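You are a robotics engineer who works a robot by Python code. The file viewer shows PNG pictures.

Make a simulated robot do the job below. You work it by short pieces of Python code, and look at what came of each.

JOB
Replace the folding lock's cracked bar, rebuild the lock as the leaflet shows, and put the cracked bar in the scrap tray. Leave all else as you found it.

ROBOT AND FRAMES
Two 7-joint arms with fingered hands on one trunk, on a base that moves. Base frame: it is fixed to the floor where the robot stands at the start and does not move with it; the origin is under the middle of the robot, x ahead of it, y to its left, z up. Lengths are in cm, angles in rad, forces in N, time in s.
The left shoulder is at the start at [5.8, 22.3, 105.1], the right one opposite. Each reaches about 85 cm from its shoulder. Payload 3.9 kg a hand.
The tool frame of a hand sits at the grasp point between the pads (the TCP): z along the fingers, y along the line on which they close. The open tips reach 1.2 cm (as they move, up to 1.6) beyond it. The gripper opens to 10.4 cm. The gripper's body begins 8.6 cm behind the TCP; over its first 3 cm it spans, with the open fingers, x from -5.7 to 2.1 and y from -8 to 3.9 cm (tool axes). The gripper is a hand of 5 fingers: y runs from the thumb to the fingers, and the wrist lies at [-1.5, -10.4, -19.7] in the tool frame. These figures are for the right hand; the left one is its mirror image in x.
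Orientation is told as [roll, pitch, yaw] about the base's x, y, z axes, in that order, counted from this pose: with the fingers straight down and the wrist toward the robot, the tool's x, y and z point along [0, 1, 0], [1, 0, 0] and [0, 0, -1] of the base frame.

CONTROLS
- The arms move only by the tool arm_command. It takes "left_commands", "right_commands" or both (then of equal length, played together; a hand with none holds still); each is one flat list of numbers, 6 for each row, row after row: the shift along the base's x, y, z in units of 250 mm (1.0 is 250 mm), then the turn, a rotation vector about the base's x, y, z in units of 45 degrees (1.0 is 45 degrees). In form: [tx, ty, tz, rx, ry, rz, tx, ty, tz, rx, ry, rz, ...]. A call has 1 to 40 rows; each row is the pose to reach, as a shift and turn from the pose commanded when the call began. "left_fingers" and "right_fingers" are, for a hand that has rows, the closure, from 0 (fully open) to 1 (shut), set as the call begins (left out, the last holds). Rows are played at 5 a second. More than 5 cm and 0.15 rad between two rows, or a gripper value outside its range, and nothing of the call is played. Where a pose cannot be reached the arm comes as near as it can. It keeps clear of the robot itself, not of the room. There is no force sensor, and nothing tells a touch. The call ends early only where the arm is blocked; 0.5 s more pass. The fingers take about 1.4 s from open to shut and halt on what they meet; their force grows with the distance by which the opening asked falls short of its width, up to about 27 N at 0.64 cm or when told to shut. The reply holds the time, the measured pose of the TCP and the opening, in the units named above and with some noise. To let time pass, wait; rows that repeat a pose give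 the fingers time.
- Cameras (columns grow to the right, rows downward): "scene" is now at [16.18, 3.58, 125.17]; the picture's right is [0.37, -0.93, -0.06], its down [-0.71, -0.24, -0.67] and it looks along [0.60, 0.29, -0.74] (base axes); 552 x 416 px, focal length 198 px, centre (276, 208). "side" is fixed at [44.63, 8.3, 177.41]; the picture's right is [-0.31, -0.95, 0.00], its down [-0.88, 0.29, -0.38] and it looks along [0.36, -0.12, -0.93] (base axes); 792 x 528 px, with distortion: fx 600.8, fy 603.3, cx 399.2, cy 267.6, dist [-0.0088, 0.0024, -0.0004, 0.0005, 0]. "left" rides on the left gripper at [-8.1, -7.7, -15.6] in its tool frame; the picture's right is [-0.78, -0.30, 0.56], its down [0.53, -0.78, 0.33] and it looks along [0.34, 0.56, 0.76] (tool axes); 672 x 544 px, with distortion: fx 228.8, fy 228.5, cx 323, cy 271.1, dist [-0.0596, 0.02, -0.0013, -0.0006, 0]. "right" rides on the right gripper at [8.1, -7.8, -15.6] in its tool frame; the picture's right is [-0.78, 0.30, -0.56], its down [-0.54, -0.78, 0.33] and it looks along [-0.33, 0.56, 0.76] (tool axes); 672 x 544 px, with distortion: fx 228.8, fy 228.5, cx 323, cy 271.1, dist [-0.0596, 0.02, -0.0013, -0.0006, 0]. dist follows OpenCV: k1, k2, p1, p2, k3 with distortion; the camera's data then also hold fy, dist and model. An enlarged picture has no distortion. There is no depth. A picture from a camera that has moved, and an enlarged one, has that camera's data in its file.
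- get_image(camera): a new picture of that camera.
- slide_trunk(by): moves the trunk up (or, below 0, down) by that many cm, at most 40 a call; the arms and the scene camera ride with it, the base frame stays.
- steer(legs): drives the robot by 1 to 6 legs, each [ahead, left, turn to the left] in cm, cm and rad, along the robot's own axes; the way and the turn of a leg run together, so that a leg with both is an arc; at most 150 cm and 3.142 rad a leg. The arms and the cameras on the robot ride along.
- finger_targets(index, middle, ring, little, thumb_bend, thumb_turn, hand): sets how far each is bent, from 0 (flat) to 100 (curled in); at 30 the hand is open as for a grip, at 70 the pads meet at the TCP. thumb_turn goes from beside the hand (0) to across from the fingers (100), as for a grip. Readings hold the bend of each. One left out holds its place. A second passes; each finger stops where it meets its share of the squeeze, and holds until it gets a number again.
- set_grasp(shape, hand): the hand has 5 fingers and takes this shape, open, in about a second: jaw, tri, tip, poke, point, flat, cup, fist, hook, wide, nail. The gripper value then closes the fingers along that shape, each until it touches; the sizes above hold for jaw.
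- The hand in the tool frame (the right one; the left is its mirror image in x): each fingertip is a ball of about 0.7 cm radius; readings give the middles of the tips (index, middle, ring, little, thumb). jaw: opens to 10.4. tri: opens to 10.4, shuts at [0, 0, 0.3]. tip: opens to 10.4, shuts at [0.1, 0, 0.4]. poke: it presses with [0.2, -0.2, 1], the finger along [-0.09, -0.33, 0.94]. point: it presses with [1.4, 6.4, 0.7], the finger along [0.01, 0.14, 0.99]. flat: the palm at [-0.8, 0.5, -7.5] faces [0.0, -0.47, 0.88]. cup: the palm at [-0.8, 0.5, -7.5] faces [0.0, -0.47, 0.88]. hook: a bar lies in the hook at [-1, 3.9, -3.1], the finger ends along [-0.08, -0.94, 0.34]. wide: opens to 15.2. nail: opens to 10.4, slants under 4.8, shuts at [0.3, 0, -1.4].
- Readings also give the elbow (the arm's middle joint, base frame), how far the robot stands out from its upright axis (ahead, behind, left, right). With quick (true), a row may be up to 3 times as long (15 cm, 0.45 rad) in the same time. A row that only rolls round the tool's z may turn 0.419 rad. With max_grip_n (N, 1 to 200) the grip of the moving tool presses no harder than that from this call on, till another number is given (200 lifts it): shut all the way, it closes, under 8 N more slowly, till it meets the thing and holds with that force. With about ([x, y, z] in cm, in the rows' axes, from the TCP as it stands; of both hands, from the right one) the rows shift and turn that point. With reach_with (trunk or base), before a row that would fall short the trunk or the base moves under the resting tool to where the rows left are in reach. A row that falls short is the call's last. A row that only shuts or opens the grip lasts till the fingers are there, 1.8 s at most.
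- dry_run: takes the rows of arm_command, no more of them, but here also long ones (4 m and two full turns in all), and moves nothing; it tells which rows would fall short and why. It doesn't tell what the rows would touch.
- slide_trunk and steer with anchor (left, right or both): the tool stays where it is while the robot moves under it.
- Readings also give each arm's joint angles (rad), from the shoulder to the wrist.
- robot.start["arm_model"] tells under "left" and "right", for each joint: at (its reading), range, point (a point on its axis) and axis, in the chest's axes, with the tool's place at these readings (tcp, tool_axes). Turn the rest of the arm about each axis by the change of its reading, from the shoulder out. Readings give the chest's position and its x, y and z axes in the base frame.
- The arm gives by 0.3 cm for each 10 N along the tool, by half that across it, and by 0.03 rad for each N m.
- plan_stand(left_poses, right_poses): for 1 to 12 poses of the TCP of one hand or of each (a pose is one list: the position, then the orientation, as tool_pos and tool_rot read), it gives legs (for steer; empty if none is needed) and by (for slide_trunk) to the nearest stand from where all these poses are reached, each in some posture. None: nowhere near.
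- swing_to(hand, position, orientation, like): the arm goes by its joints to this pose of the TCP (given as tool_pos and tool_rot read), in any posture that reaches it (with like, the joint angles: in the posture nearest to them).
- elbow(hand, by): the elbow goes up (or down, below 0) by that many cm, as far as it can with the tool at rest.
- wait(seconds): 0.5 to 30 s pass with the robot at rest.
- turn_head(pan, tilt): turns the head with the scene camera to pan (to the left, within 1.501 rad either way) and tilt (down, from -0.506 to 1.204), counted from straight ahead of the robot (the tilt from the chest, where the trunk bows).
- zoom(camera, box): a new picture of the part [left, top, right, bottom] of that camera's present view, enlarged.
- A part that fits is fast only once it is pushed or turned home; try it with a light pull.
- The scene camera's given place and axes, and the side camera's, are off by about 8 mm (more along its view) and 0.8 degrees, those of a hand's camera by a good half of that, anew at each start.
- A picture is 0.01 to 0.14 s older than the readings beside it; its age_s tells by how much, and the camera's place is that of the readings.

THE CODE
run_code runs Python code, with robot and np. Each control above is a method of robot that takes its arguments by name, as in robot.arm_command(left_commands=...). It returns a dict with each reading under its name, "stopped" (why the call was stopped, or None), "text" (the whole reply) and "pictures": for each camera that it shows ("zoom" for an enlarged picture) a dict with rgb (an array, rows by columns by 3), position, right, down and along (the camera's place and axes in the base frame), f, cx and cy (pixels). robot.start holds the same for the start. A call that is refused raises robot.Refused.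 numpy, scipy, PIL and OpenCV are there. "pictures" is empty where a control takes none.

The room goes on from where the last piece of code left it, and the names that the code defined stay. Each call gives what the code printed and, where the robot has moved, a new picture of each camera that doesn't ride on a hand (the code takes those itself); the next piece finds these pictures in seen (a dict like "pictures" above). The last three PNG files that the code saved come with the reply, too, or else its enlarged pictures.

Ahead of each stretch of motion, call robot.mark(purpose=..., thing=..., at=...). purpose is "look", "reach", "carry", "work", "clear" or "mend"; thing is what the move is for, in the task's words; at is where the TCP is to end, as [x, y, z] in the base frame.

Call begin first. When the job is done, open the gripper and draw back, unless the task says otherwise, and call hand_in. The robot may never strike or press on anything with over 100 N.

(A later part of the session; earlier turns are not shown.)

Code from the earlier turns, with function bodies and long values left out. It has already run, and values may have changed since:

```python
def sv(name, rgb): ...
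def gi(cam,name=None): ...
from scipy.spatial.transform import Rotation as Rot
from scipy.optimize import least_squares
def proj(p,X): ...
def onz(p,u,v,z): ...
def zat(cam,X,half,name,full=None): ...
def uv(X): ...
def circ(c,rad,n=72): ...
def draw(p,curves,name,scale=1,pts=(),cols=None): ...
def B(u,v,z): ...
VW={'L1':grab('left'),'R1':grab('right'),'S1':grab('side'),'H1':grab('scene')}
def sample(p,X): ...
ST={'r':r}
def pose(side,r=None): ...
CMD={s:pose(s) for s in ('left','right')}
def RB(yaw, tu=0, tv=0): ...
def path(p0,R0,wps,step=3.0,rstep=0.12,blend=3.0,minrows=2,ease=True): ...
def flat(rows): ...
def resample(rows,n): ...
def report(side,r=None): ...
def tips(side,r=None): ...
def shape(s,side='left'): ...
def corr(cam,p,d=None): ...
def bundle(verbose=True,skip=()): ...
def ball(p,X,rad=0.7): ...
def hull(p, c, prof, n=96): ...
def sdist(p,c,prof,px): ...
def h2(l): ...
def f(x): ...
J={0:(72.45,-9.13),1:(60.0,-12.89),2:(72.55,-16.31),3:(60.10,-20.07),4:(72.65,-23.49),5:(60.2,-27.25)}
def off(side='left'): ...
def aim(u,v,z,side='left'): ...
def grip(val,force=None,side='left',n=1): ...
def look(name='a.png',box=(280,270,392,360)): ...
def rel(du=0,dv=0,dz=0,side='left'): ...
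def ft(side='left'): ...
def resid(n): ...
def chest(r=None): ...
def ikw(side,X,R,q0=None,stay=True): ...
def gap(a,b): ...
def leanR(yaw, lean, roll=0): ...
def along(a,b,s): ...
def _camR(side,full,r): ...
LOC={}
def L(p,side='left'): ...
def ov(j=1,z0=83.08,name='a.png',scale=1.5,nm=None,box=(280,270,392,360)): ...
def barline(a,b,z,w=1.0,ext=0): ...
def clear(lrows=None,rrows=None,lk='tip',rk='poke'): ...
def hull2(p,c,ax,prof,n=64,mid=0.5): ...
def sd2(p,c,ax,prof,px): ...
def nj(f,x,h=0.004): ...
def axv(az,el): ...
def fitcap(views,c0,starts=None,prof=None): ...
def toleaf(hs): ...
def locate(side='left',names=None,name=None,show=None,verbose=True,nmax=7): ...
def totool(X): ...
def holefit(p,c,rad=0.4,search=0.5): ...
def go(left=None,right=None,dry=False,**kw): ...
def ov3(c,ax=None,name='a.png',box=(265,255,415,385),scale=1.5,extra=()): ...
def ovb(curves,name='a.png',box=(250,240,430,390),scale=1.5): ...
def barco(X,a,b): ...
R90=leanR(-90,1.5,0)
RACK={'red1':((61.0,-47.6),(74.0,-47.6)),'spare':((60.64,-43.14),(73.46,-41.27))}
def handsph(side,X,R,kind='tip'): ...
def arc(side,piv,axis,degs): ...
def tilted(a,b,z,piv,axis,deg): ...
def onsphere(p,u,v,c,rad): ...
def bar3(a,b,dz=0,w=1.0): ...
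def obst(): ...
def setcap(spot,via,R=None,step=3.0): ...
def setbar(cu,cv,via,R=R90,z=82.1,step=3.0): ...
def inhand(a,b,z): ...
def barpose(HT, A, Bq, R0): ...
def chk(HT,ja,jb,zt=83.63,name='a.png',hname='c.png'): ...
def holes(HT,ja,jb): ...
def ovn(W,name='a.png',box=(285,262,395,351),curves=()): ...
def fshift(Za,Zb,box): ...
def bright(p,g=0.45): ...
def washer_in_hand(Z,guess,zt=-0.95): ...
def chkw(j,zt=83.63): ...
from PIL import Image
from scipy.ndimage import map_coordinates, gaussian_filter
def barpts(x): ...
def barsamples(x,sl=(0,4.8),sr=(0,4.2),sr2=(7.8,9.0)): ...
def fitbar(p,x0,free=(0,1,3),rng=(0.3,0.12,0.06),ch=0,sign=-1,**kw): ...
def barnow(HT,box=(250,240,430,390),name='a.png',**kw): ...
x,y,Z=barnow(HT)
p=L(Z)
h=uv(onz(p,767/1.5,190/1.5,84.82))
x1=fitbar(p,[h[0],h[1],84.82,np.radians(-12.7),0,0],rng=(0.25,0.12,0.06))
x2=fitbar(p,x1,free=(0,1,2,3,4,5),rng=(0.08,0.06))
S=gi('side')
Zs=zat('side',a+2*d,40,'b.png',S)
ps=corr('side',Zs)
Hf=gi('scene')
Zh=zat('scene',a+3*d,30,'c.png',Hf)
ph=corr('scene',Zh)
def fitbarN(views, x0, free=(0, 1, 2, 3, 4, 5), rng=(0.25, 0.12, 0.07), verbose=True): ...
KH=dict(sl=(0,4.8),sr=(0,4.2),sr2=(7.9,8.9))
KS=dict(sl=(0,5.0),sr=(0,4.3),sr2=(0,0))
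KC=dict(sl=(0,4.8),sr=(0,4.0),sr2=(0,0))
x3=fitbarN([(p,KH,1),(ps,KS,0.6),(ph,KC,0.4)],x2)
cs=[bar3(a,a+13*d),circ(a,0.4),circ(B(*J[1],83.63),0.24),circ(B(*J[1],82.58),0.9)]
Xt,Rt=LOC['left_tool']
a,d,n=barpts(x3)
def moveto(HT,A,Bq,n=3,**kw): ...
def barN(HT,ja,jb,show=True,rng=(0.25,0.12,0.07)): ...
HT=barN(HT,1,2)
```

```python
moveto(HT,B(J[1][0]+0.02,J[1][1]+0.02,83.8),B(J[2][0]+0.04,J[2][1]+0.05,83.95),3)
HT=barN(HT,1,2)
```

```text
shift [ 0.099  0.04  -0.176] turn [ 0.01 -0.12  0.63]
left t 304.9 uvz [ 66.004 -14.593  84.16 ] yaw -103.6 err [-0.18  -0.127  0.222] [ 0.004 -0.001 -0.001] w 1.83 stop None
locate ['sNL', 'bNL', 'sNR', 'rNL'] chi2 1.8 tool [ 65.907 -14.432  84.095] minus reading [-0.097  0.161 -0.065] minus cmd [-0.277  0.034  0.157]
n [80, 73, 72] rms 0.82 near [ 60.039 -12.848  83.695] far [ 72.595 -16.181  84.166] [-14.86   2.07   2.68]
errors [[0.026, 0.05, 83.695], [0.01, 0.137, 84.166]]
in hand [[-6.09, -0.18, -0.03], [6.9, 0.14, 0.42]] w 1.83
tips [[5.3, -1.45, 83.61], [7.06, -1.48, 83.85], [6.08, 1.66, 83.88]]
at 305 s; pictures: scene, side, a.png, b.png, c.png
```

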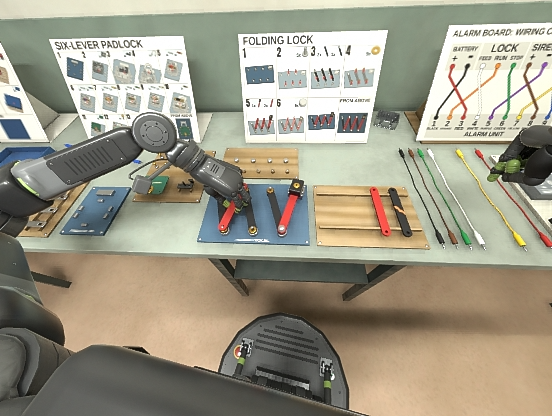

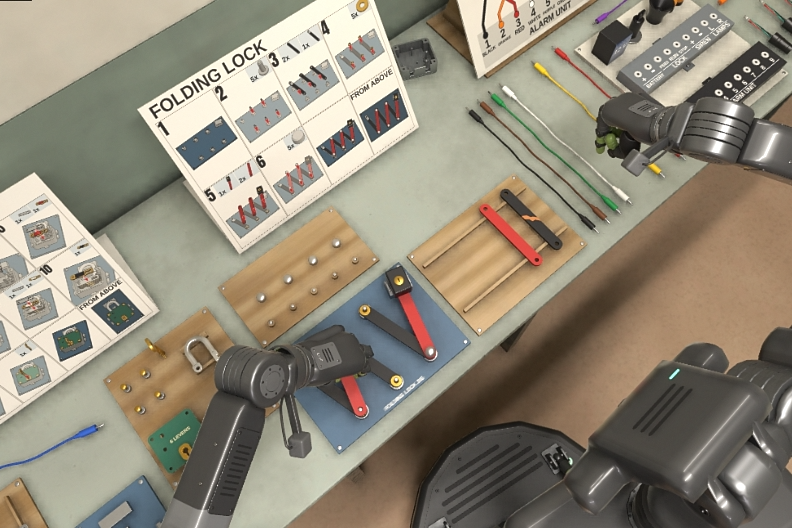

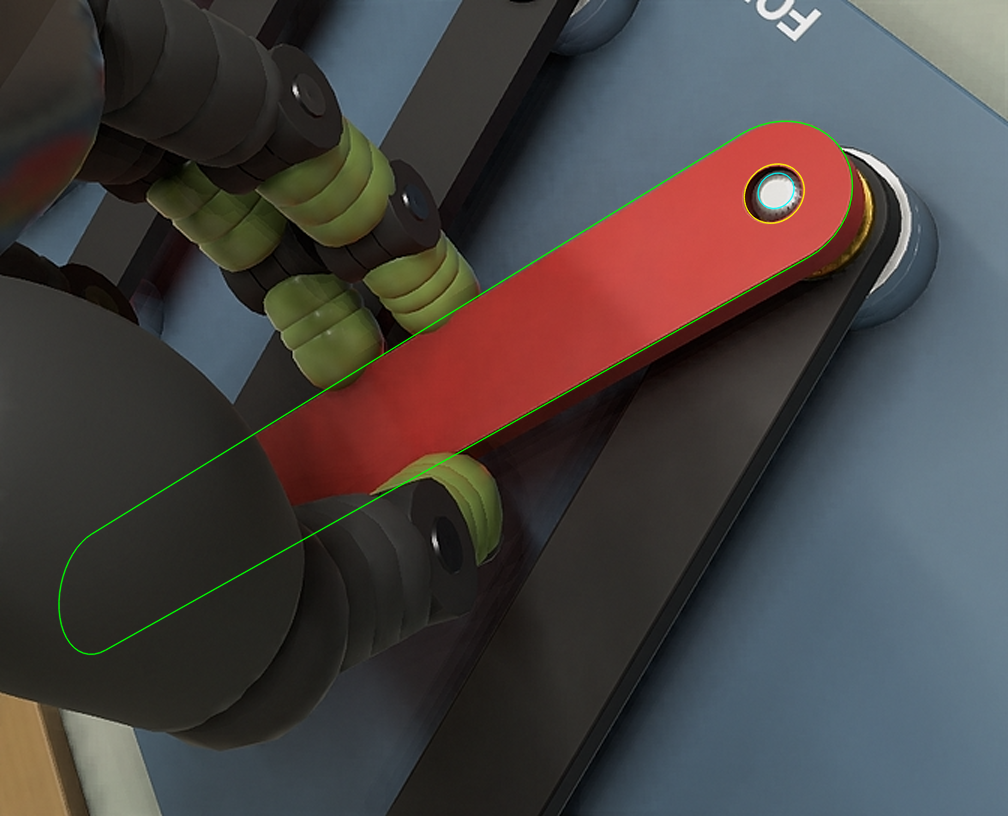

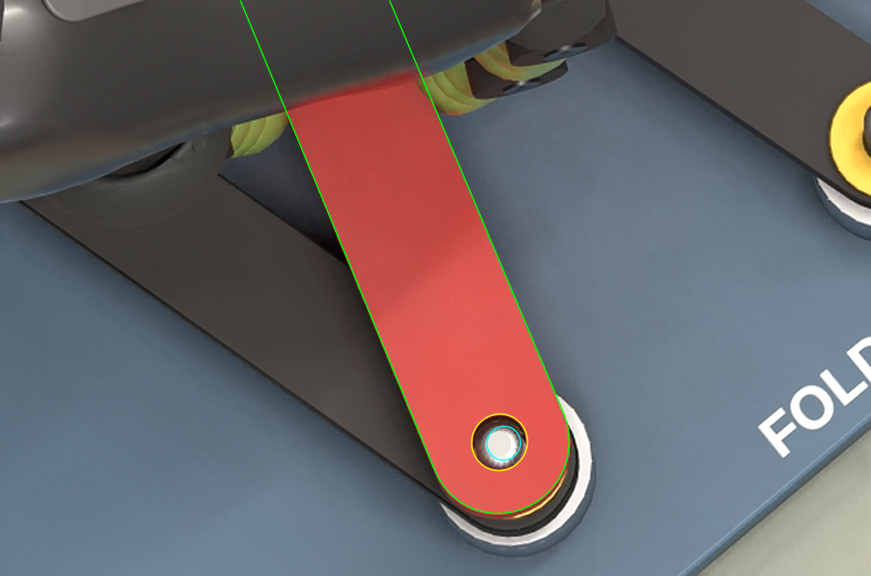

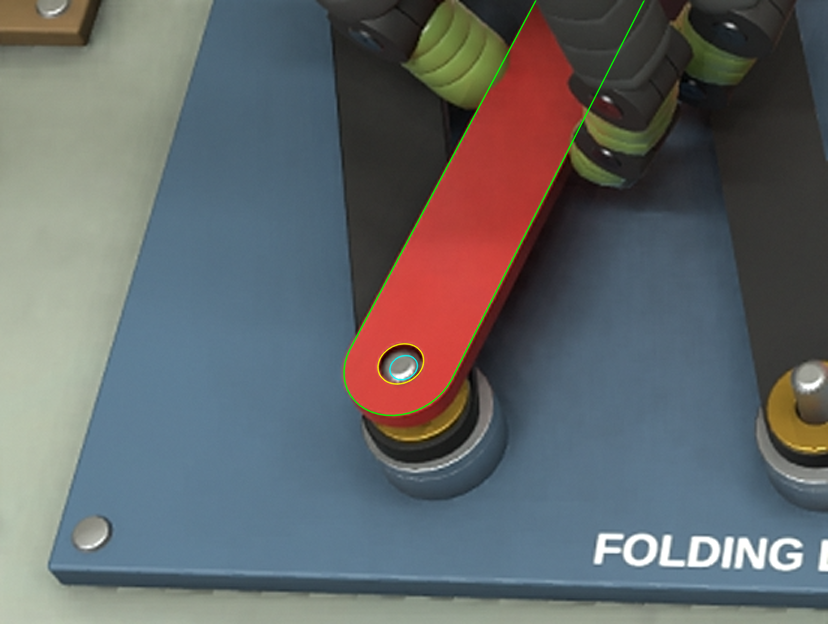

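```python
X2=B(*J[2],83.4)
Hf=gi('scene'); Zh=zat('scene',X2,16,'a.png',Hf); ph=corr('scene',Zh)
Xt,Rt=LOC['left_tool']; H=[Rt@h+Xt for h in HT]
cs=[bar3(*H),circ(H[1],0.4),circ(B(*J[2],83.63),0.24),circ(B(*J[2],82.58),0.9)]
draw(ph,cs,'a.png',1.3)
Rf=gi('right'); sv('b.png',Rf['rgb']); print(proj(corr('right',Rf),X2))
print([k for k in VW.keys()][-10:])
```

```text
[[-15972.867  -5418.959]]
['L5', 'L6', 'R2', 'L7', 'L8', 'L9', 'L10', 'L11', 'L12', 'L13']
at 305 s; pictures: a.png, b.png
```

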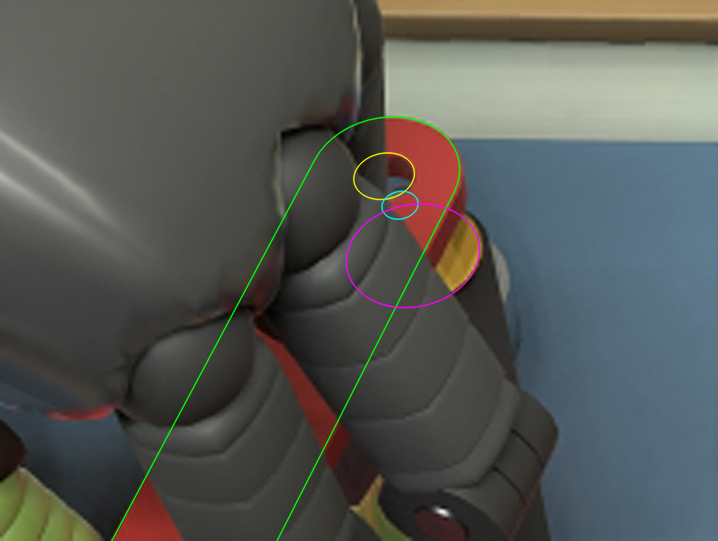

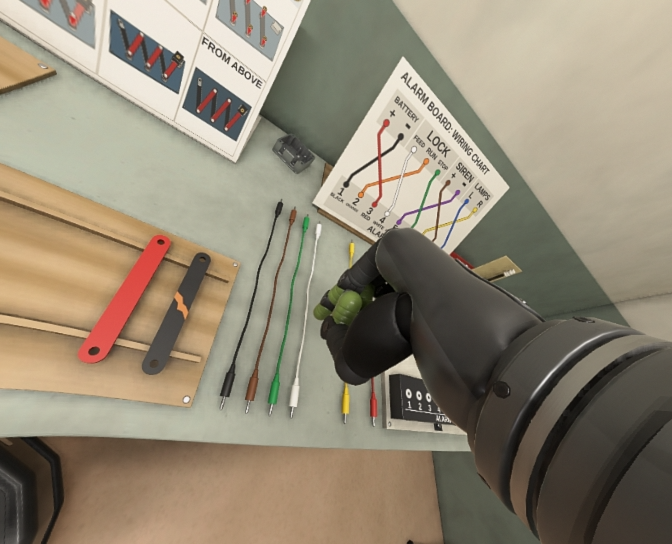

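```python
moveto(HT,B(J[1][0]+0.02,J[1][1]+0.03,83.66),B(J[2][0]+0.01,J[2][1]+0.02,83.85),3)
HT=barN(HT,1,2)
def farview(HT,jb,name='b.png'):
    Zh=zat('scene',B(*J[jb],83.4),16,name,gi('scene')); ph=corr('scene',Zh); Xt,Rt=LOC['left_tool']; H=[Rt@h+Xt for h in HT]
    draw(ph,[bar3(*H),circ(H[1],0.4),circ(B(*J[jb],83.63),0.24),circ(B(*J[jb],82.58),0.9)],name,1.3)
farview(HT,2)
```

```text
shift [-0.023 -0.058 -0.166] turn [-0.13  1.23 -0.43]
left t 305.8 uvz [ 65.938 -14.6    83.92 ] yaw -104.0 err [-0.224 -0.075  0.148] [-0.    -0.005 -0.002] w 1.83 stop None
locate ['sNL', 'bNL', 'sNR'] chi2 1.6 tool [ 65.931 -14.52   83.902] minus reading [-0.006  0.08  -0.018] minus cmd [-0.23   0.005  0.13 ]
n [80, 74, 72] rms 1.0 near [ 60.073 -12.876  83.659] far [ 72.606 -16.325  83.79 ] [-15.39   0.58   2.34]
errors [[0.066, 0.032, 83.659], [0.058, -0.0, 83.79]]
in hand [[-6.09, -0.18, -0.07], [6.9, 0.13, 0.47]] w 1.83
tips [[5.32, -1.53, 83.44], [7.08, -1.57, 83.65], [6.14, 1.58, 83.67]]
at 306 s; pictures: scene, side, a.png, c.png, b.png
```

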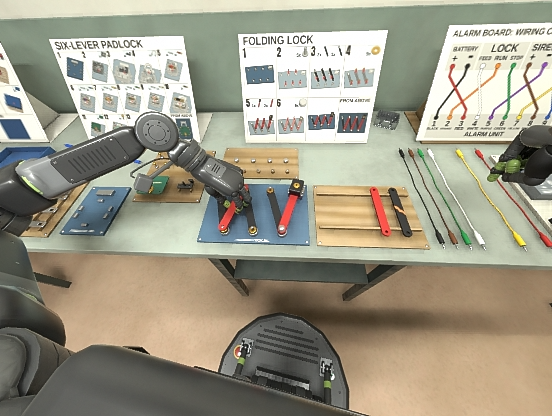

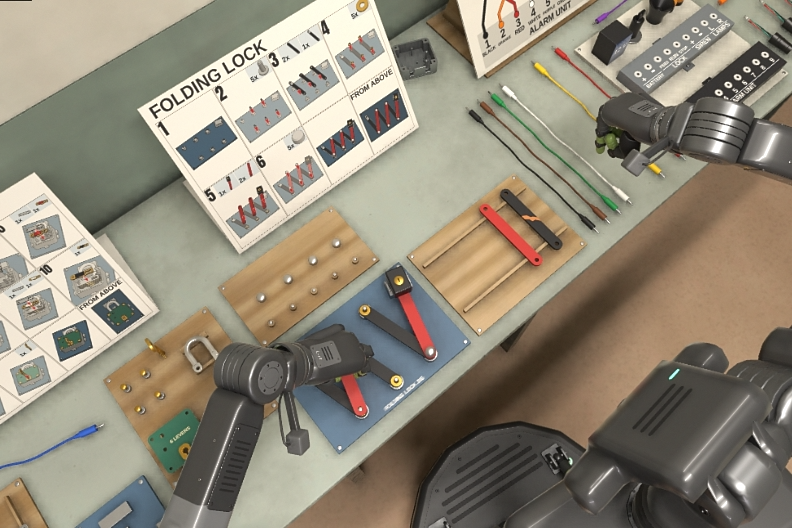

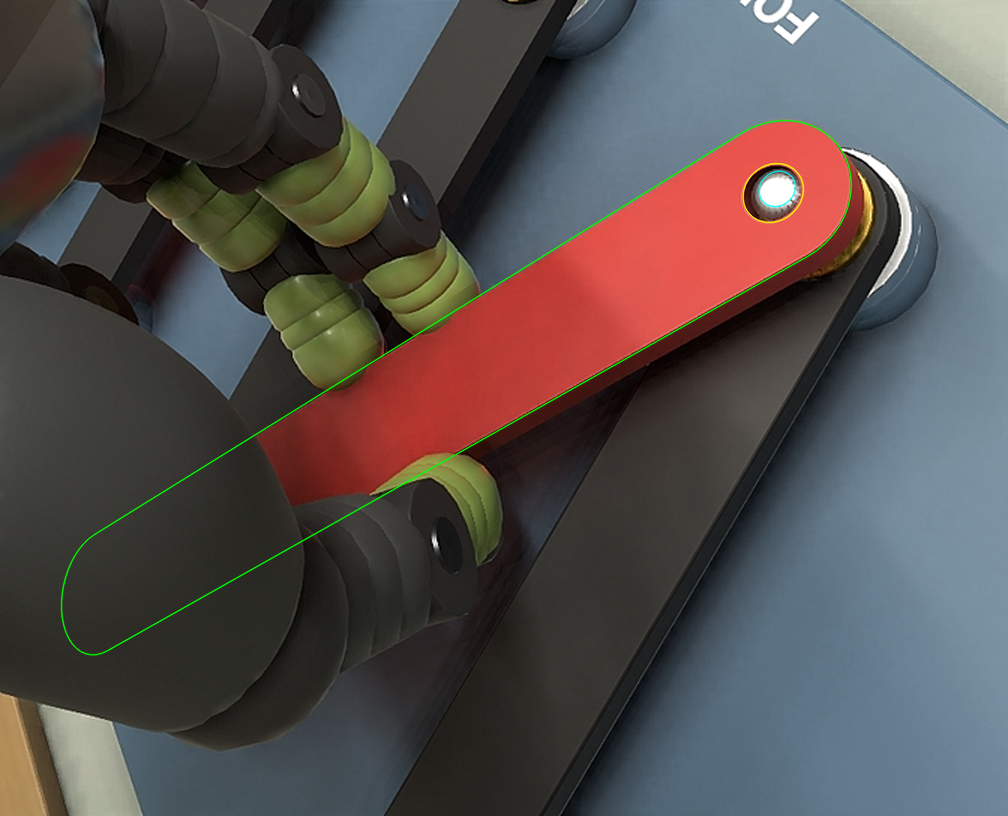

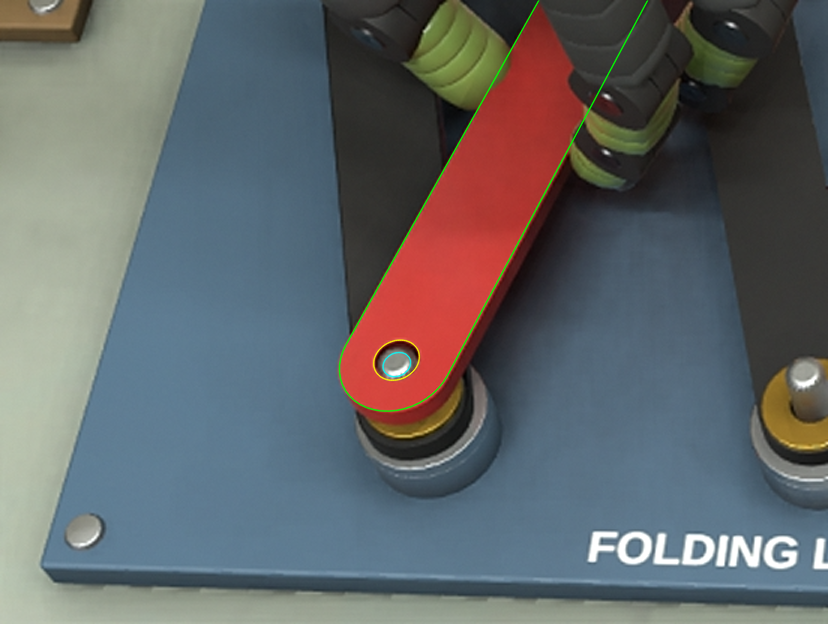

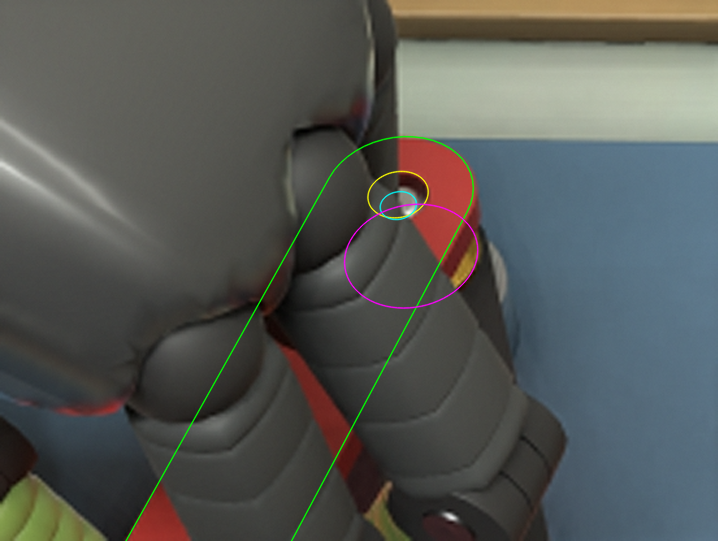

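```python
moveto(HT,B(J[1][0]+0.03,J[1][1]+0.02,83.08),B(J[2][0]+0.03,J[2][1]+0.0,83.10),3)
HT=barN(HT,1,2); farview(HT,2)
```

```text
shift [-0.033  0.01  -0.631] turn [-0.05  0.49  0.06]
left t 306.9 uvz [ 65.971 -14.623  83.3  ] yaw -104.0 err [-0.157 -0.109  0.159] [-0.002 -0.003 -0.002] w 1.88 stop None
locate ['sNL', 'bNL', 'sNR'] chi2 1.6 tool [ 65.986 -14.542  83.24 ] minus reading [ 0.015  0.081 -0.06 ] minus cmd [-0.142 -0.028  0.099]
n [74, 68, 68] rms 0.91 near [ 60.095 -12.865  83.109] far [ 72.641 -16.272  83.078] [-15.19  -0.14  -0.23]
errors [[0.085, 0.049, 83.109], [0.077, 0.061, 83.078]]
in hand [[-6.12, -0.21, -0.12], [6.86, 0.07, 0.44]] w 1.88
tips [[5.48, -1.43, 82.96], [7.09, -1.59, 83.1], [6.06, 1.43, 83.01]]
at 307 s; pictures: scene, side, a.png, c.png, b.png
```

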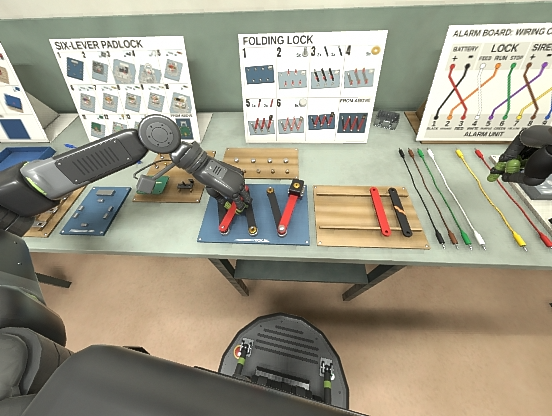

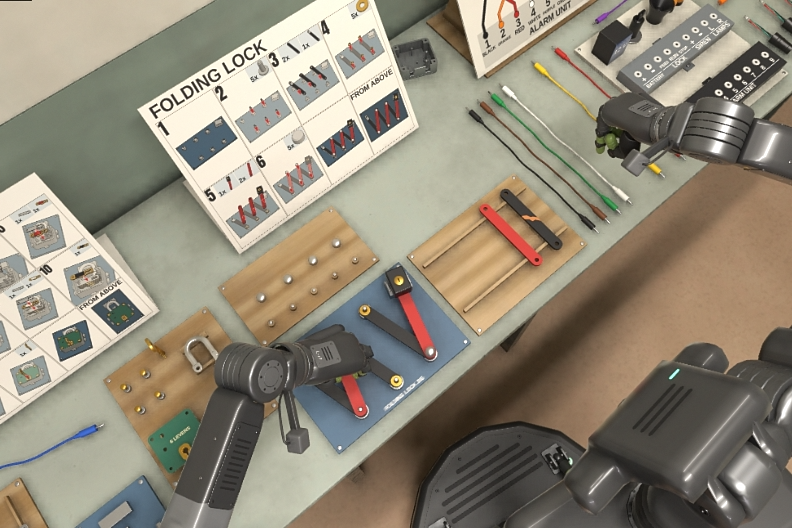

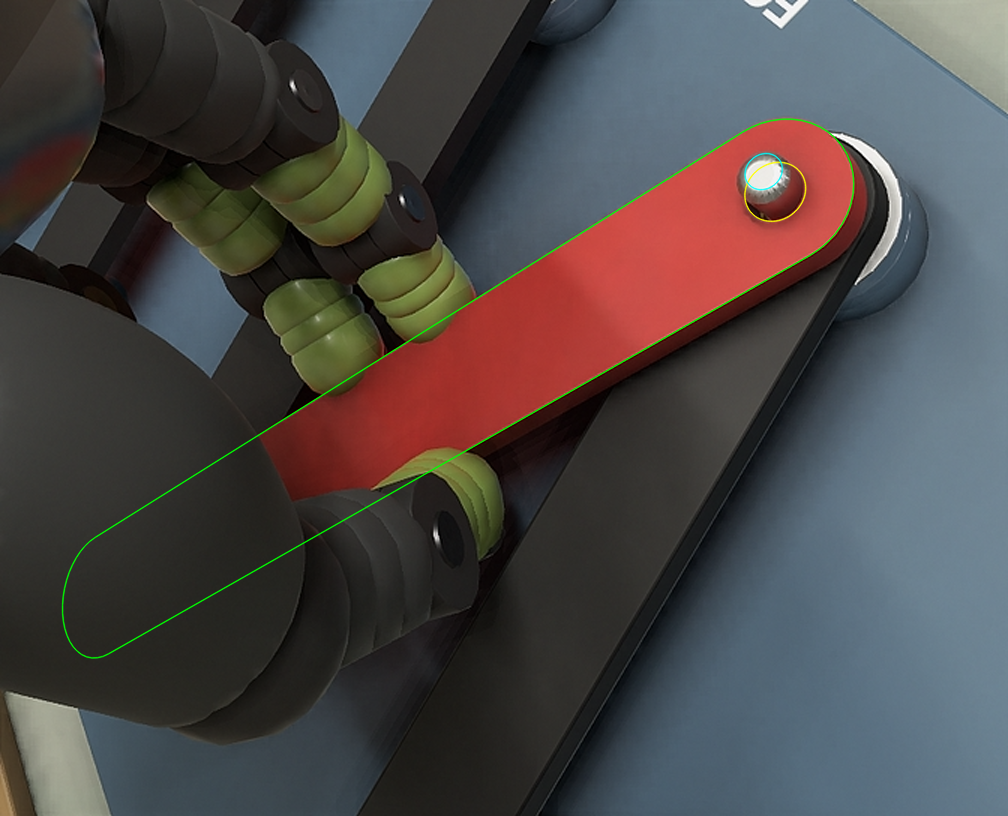

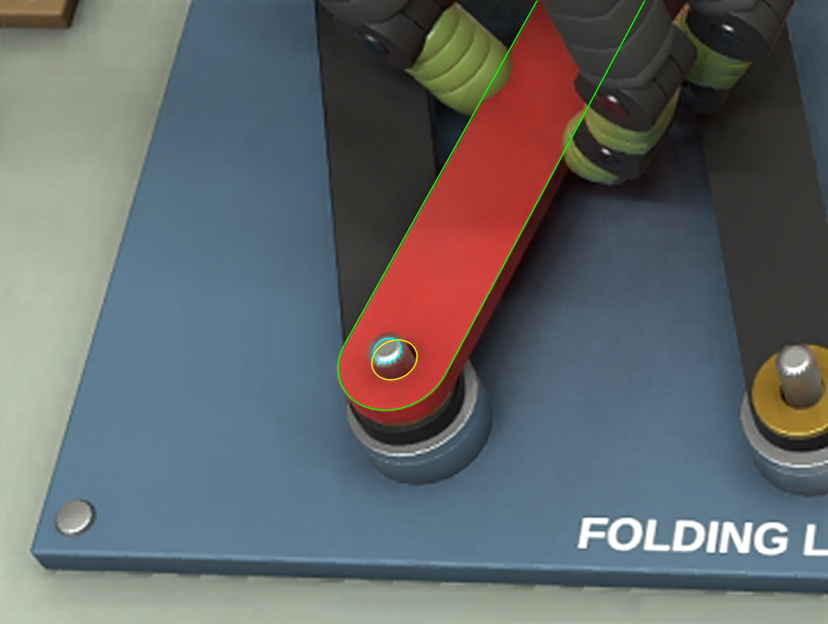

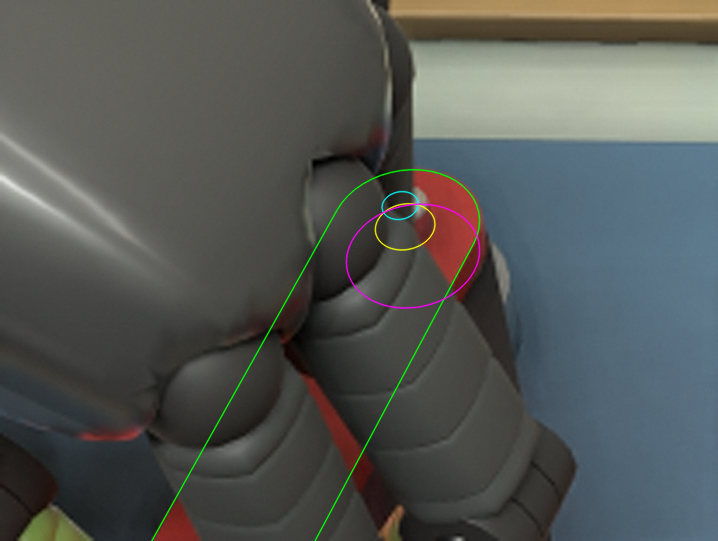

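```python
robot.mark(purpose='clear',thing='red bar 1',at=[float(v) for v in rel(0,0,2)])
go(left=[(rel(0,0,0.15),)],minrows=2,lf=0.75)
tg=B(61.1+6.3,-52.40,83.4)-B(-0.22,0.03,0.07)
robot.mark(purpose='reach',thing='red bar 2',at=[float(v) for v in B(67.4,-52.4,81.95)])
rows=path(*CMD['left'],[(rel(0,-0.5,5.2),),(tg+B(0,2.5,5.2),R90),(tg+B(0,0,1.5),R90),(tg,R90)],step=3.2,blend=3.0)
print(np.array([uv(CMD['left'][0]+r[:3]) for r in rows]).round(2)); print(clear(rows,None,'tri'))
go(left=rows,lf=0.74)
Z,tp=ovb([barline(*RACK['red2'],82.0),barline(*RACK['cracked'],82.0)])
print(barco(tp[[0,1,4]],*RACK['red2']))
S=gi('side'); Zs=zat('side',B(66.3,-19.5,83),80,'b.png',S)
```

```text
left t 308.3 uvz [ 66.004 -14.593  83.46 ] yaw -104.0 err [-0.124 -0.078  0.169] [-0.002 -0.003 -0.002] w 2.7 stop None
[[ 66.13 -14.61  84.24]
 [ 66.13 -14.88  86.52]
 [ 66.22 -17.16  88.43]
 [ 66.36 -20.34  88.5 ]
 [ 66.49 -23.53  88.5 ]
 [ 66.63 -26.71  88.5 ]
 [ 66.76 -29.89  88.51]
 [ 66.9  -33.08  88.51]
 [ 67.04 -36.26  88.51]
 [ 67.17 -39.44  88.52]
 [ 67.31 -42.63  88.52]
 [ 67.44 -45.81  88.53]
 [ 67.57 -48.97  88.26]
 [ 67.62 -51.41  86.33]
 [ 67.62 -52.41  84.28]
 [ 67.62 -52.43  83.33]]
[42.2, 41.1, 38.4, 35.5, 32.7, 29.9, 27.1, 24.4, 21.9, 19.5, 17.3, 15.4, 13.4, 11.5, 11.5, 11.9]
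left t 312.7 uvz [ 67.44 -52.57  83.49] yaw -89.8 err [-0.18 -0.14  0.16] [ 0.002 -0.004  0.003] w 2.69 stop None
locate ['rNR'] chi2 1.4 tool [ 67.424 -52.449  83.439] minus reading [-0.016  0.121 -0.051] minus cmd [-0.196 -0.019  0.109]
index [ 66.603 -54.601  83.153] middle [ 68.193 -54.546  83.12 ] thumb [ 67.457 -50.257  83.11 ]
[[ 5.503 -2.221 83.153]
 [ 7.093 -2.166 83.12 ]
 [ 6.357  2.123 83.11 ]]
at 313 s; pictures: scene, side, a.png, b.png
```

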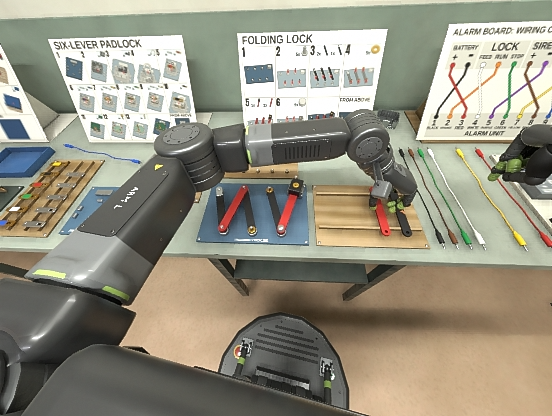

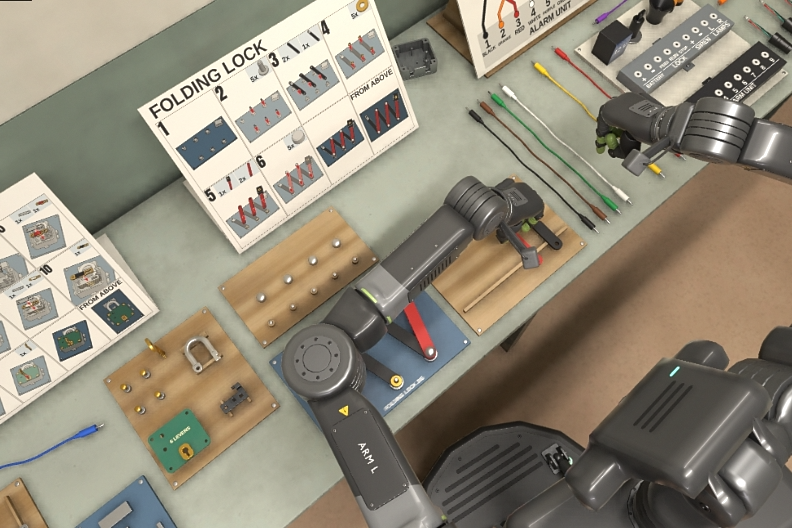

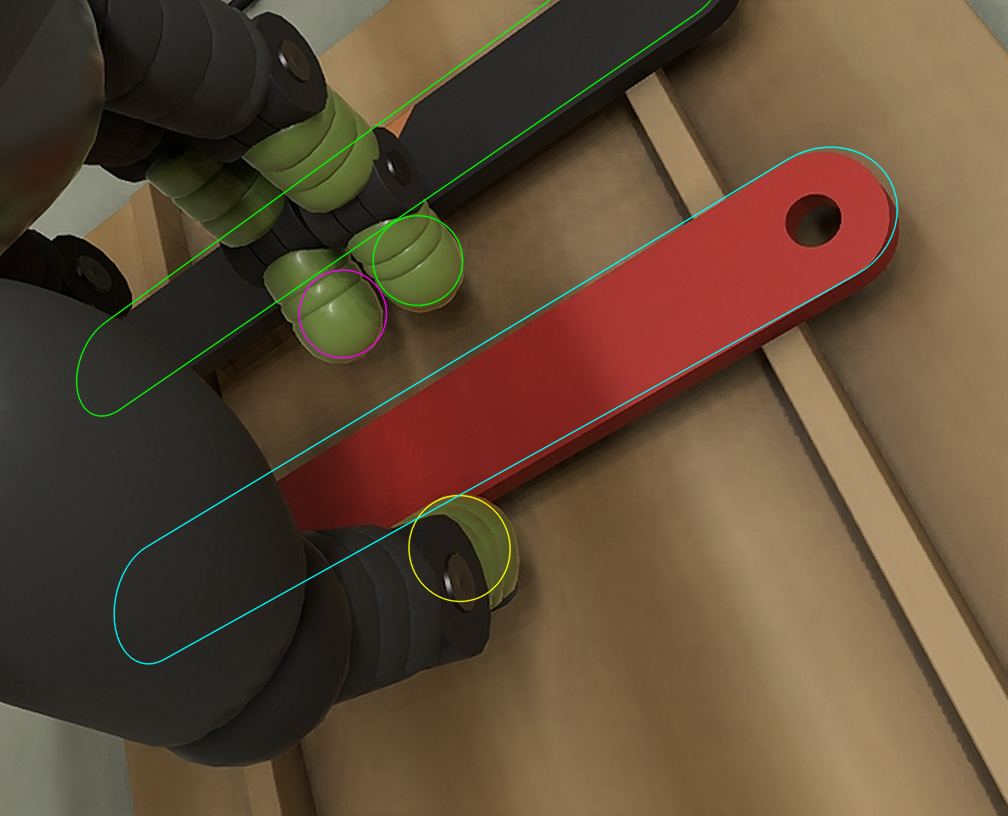

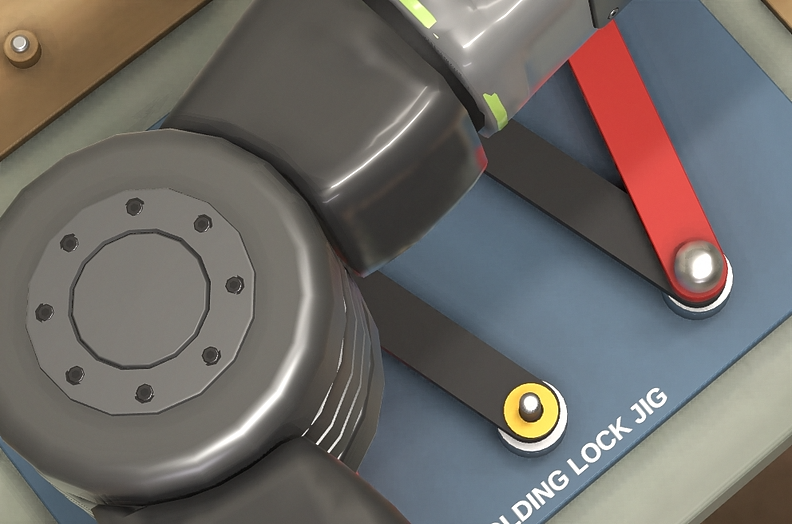

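```python
p=L(Z); x=fitbar(p,[61.17,-52.3,82.0,0,0,0],sr=(0,3.8),sr2=(0,0)); a,d,n=barpts(x); print(uv(a),uv(a+13*d)); print(barco(tp[[0,1,4]],uv(a)[:2],uv(a+13*d)[:2]))
Hf=gi('scene'); ims=[]
for j in (1,2,3,4):
    Zh=zat('scene',B(*J[j],83.0),16,'c.png',Hf); ph=corr('scene',Zh); draw(ph,[circ(B(*J[j],83.63),0.24),circ(B(*J[j],82.58),0.9),circ(B(*J[j],82.58),0.35)],'c.png',1.0); ims.append(np.array(Image.open('c.png'))[:,70:480])
sv('c.png',np.hstack(ims))
```

```text
n 72 rms 0.55 x [ 61.226 -52.368  82.   ] [1.15 0.   0.  ]
[ 61.226 -52.368  82.   ] [ 74.224 -52.107  82.   ]
[[ 5.331 -2.34  83.153]
 [ 6.922 -2.317 83.12 ]
 [ 6.272  1.986 83.11 ]]
at 313 s; pictures: c.png
```

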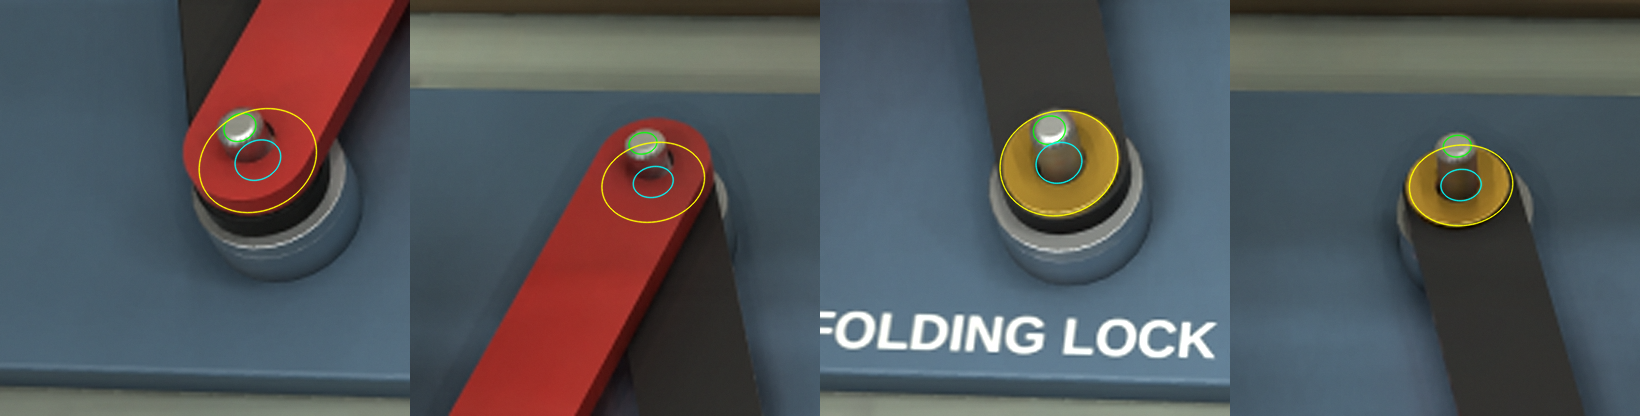

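```python
Rg=Rot.from_rotvec([0,0,np.radians(2.0)]).as_matrix()@CMD['left'][1]
go(left=[(rel(0.12,0.13,-1.42),Rg)],minrows=3)
go(left=[(rel(),)],minrows=2,lf=0.87,grip=5)
Z,tp=ovb([bar3(a,a+13*d)])
p=L(Z); x=fitbar(p,x,rng=(0.3,0.15,0.08),sr=(0,4.2),sr2=(0,0)); a,d,n=barpts(x); print(barco(tp[[0,1,4]],uv(a)[:2],uv(a+13*d)[:2]))
```

```text
left t 313.6 uvz [ 67.583 -52.421  81.97 ] yaw -88.0 err [-0.157 -0.121  0.06 ] [0.006 0.002 0.   ] w 2.69 stop None
left t 314.9 uvz [ 67.563 -52.446  82.   ] yaw -87.9 err [-0.177 -0.146  0.09 ] [ 0.004 -0.001  0.001] w 1.79 stop None
locate ['rNR'] chi2 0.5 tool [ 67.557 -52.384  81.963] minus reading [-0.006  0.062 -0.037] minus cmd [-0.183 -0.084  0.053]
index [ 66.806 -54.048  81.667] middle [ 68.614 -53.977  81.539] thumb [ 67.491 -50.802  81.609]
n 73 rms 0.58 x [ 61.249 -52.647  82.   ] [2.8 0.  0. ]
[[ 5.482 -1.671 81.667]
 [ 7.292 -1.687 81.539]
 [ 6.325  1.538 81.609]]
at 315 s; pictures: scene, side, a.png
```

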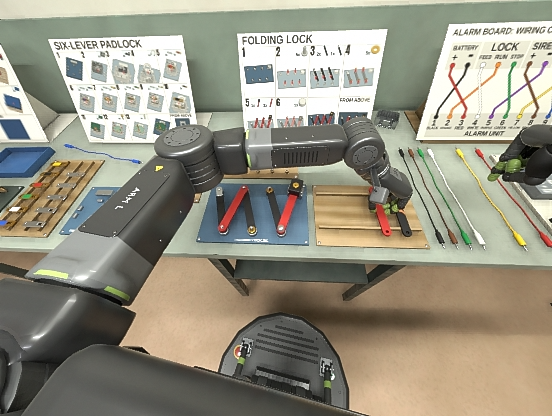

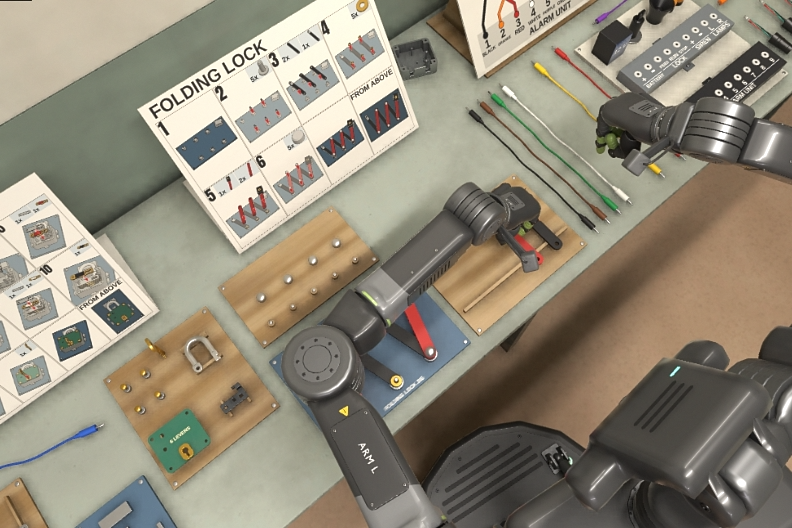

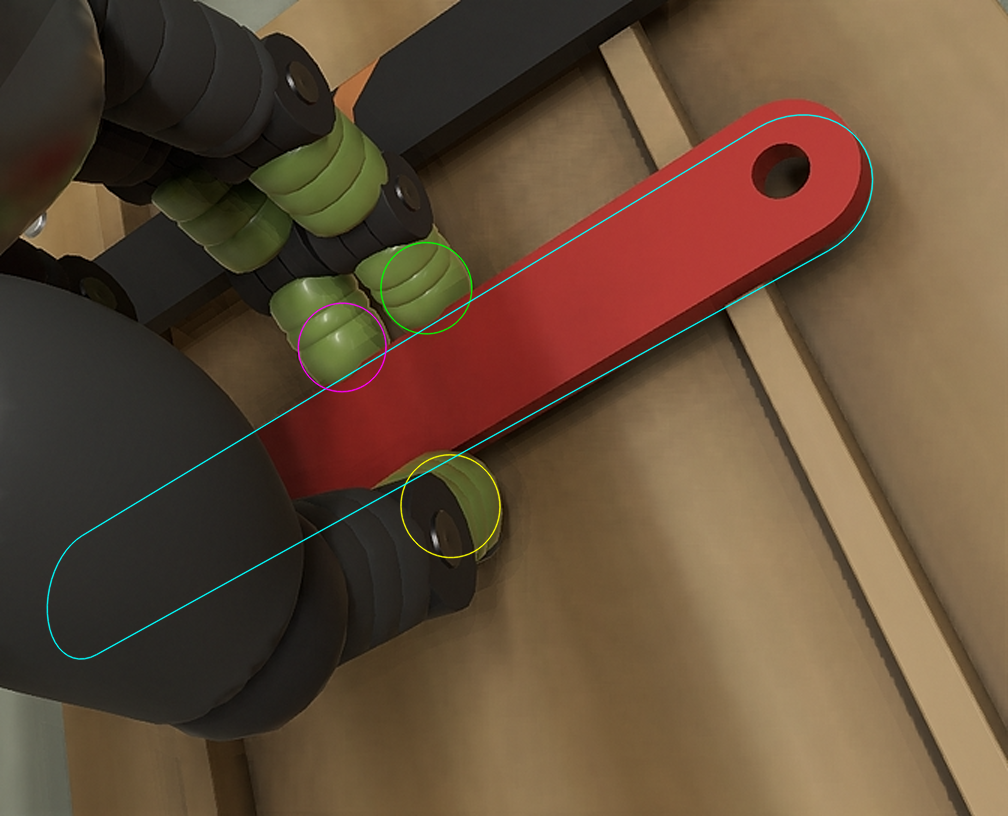

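```python
Xt,Rt=LOC['left_tool']; HT=[Rt.T@(a-Xt),Rt.T@(a+13*d-Xt)]; print(np.round(HT,2))
X,R=barpose(HT,B(*J[3],84.85),B(*J[4],84.85),Rt); Rc=(CMD['left'][1]@Rt.T)@R
tg=X-B(-0.22,-0.02,0.2); print(uv(tg))
robot.mark(purpose='carry',thing='red bar 2 back onto its two pins',at=[float(v) for v in X-np.array([0,0,1.77])])
rows=path(*CMD['left'],[(rel(0,0,1.5),),(rel(0,1.5,6.8),),(tg+B(0,-2.0,4.1),Rc),(tg+B(0,0,1.2),Rc),(tg,Rc)],step=3.0,blend=3.0)
print(np.array([uv(CMD['left'][0]+r[:3]) for r in rows]).round(2))
go(left=rows)
HT=barN(HT,3,4,rng=(0.35,0.2,0.1,0.07)); farview(HT,4,'d.png')
```

```text
[[-6.31  0.04 -0.04]
 [ 6.69 -0.13 -0.03]]
[ 66.403 -21.754  84.613]
[[ 67.74 -52.29  82.78]
 [ 67.74 -51.89  84.81]
 [ 67.72 -50.84  87.48]
 [ 67.62 -48.33  88.69]
 [ 67.48 -45.44  88.71]
 [ 67.33 -42.56  88.71]
 [ 67.19 -39.68  88.71]
 [ 67.05 -36.79  88.71]
 [ 66.9  -33.91  88.71]
 [ 66.76 -31.02  88.71]
 [ 66.62 -28.14  88.71]
 [ 66.48 -25.26  88.61]
 [ 66.4  -22.78  87.29]
 [ 66.4  -21.79  85.48]
 [ 66.4  -21.75  84.61]]
left t 318.3 uvz [ 66.405 -21.892  84.71 ] yaw -106.1 err [ 0.002 -0.137  0.097] [ 0.001 -0.01  -0.   ] w 1.27 stop None
locate ['sNR', 'rNL', 'rFR'] chi2 1.9 tool [ 66.32  -21.734  84.727] minus reading [-0.086  0.158  0.017] minus cmd [-0.083  0.02   0.114]
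n [7, 9, 2] rms 1.35 near [ 60.463 -20.371  84.499] far [ 63.071 -29.739  75.872] [-74.44 -41.58  61.12]
errors [[0.429, -0.195, 84.499], [-7.599, -8.548, 75.872]]
in hand [[-6.01, 0.29, 0.17], [-1.04, 8.34, 9.08]] w 1.27
tips [[5.61, -1.38, 84.33], [7.35, -1.39, 84.35], [6.42, 1.54, 84.46]]
at 318 s; pictures: scene, side, b.png, c.png, d.png
```

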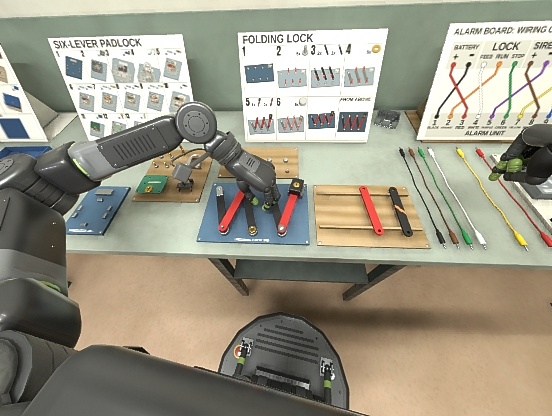

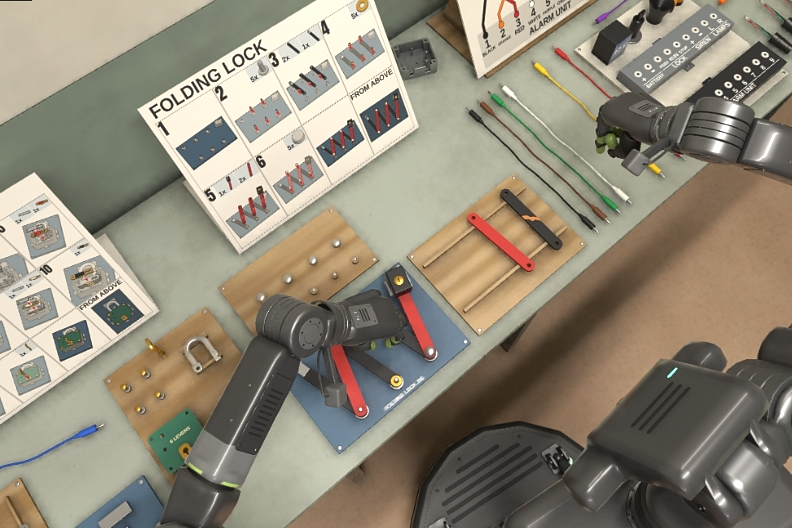

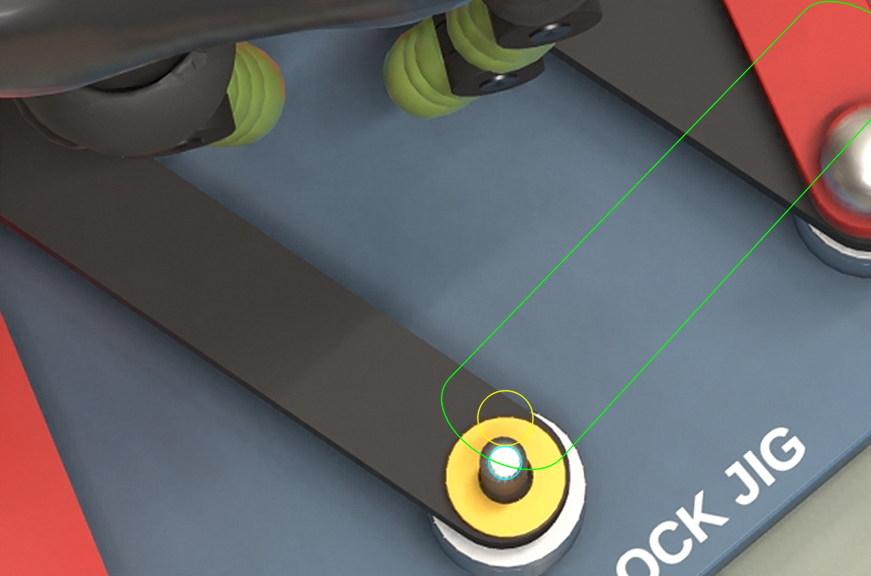

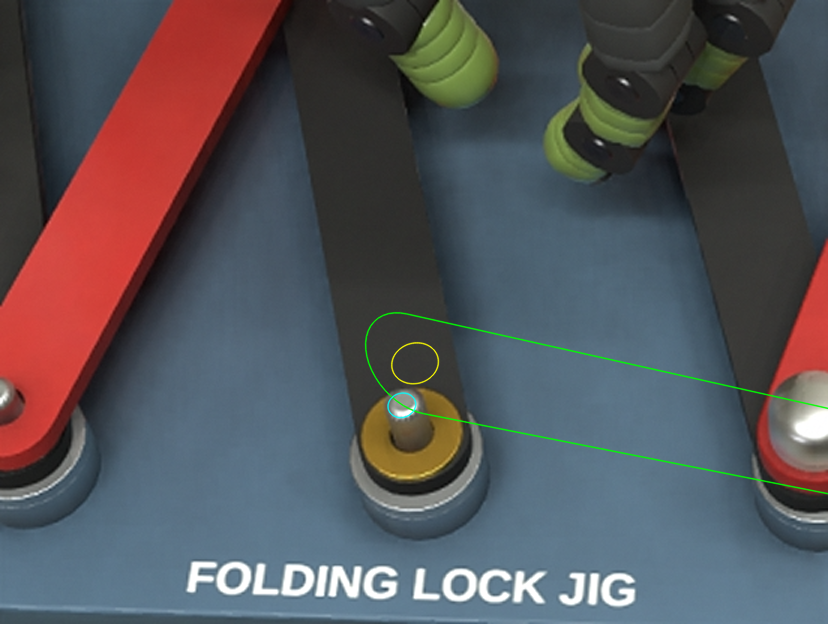

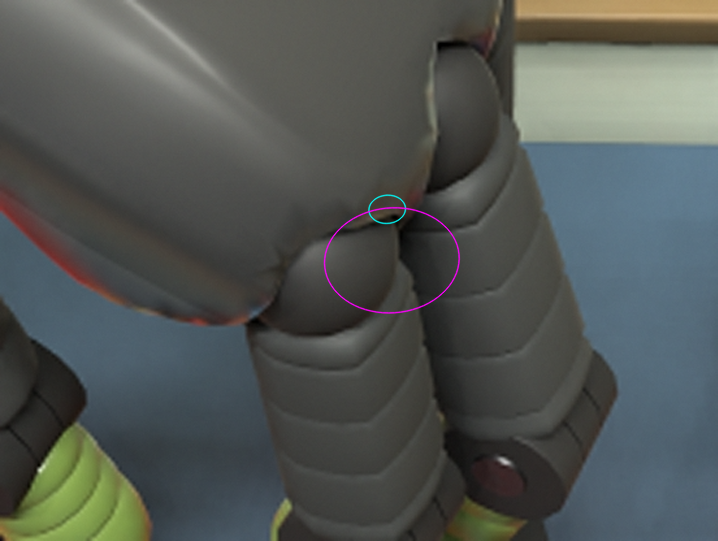

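```python
print(ST['r']['left_fingertips'], ST['r']['left_bend'])
S=gi('side'); Zs=zat('side',B(67.5,-50,82),70,'b.png',S); ps=corr('side',Zs)
Hf=gi('scene'); Zh=zat('scene',B(67,-50,82),42,'c.png',Hf); ph=corr('scene',Zh)
draw(ps,[barline(*RACK['cracked'],82.0)],'b.png',1.3); draw(ph,[barline(*RACK['cracked'],82.0)],'c.png',1.5)
```

```text
[[-0.82, 1.41, 0.43], [0.92, 1.4, 0.43], [2.54, -0.66, -5.59], [3.59, -0.79, -6.29], [-0.04, -1.52, 0.22]] [65.0, 65.0, 95.0, 96.0, 65.0, 100.0]
at 318 s; pictures: b.png, c.png
```

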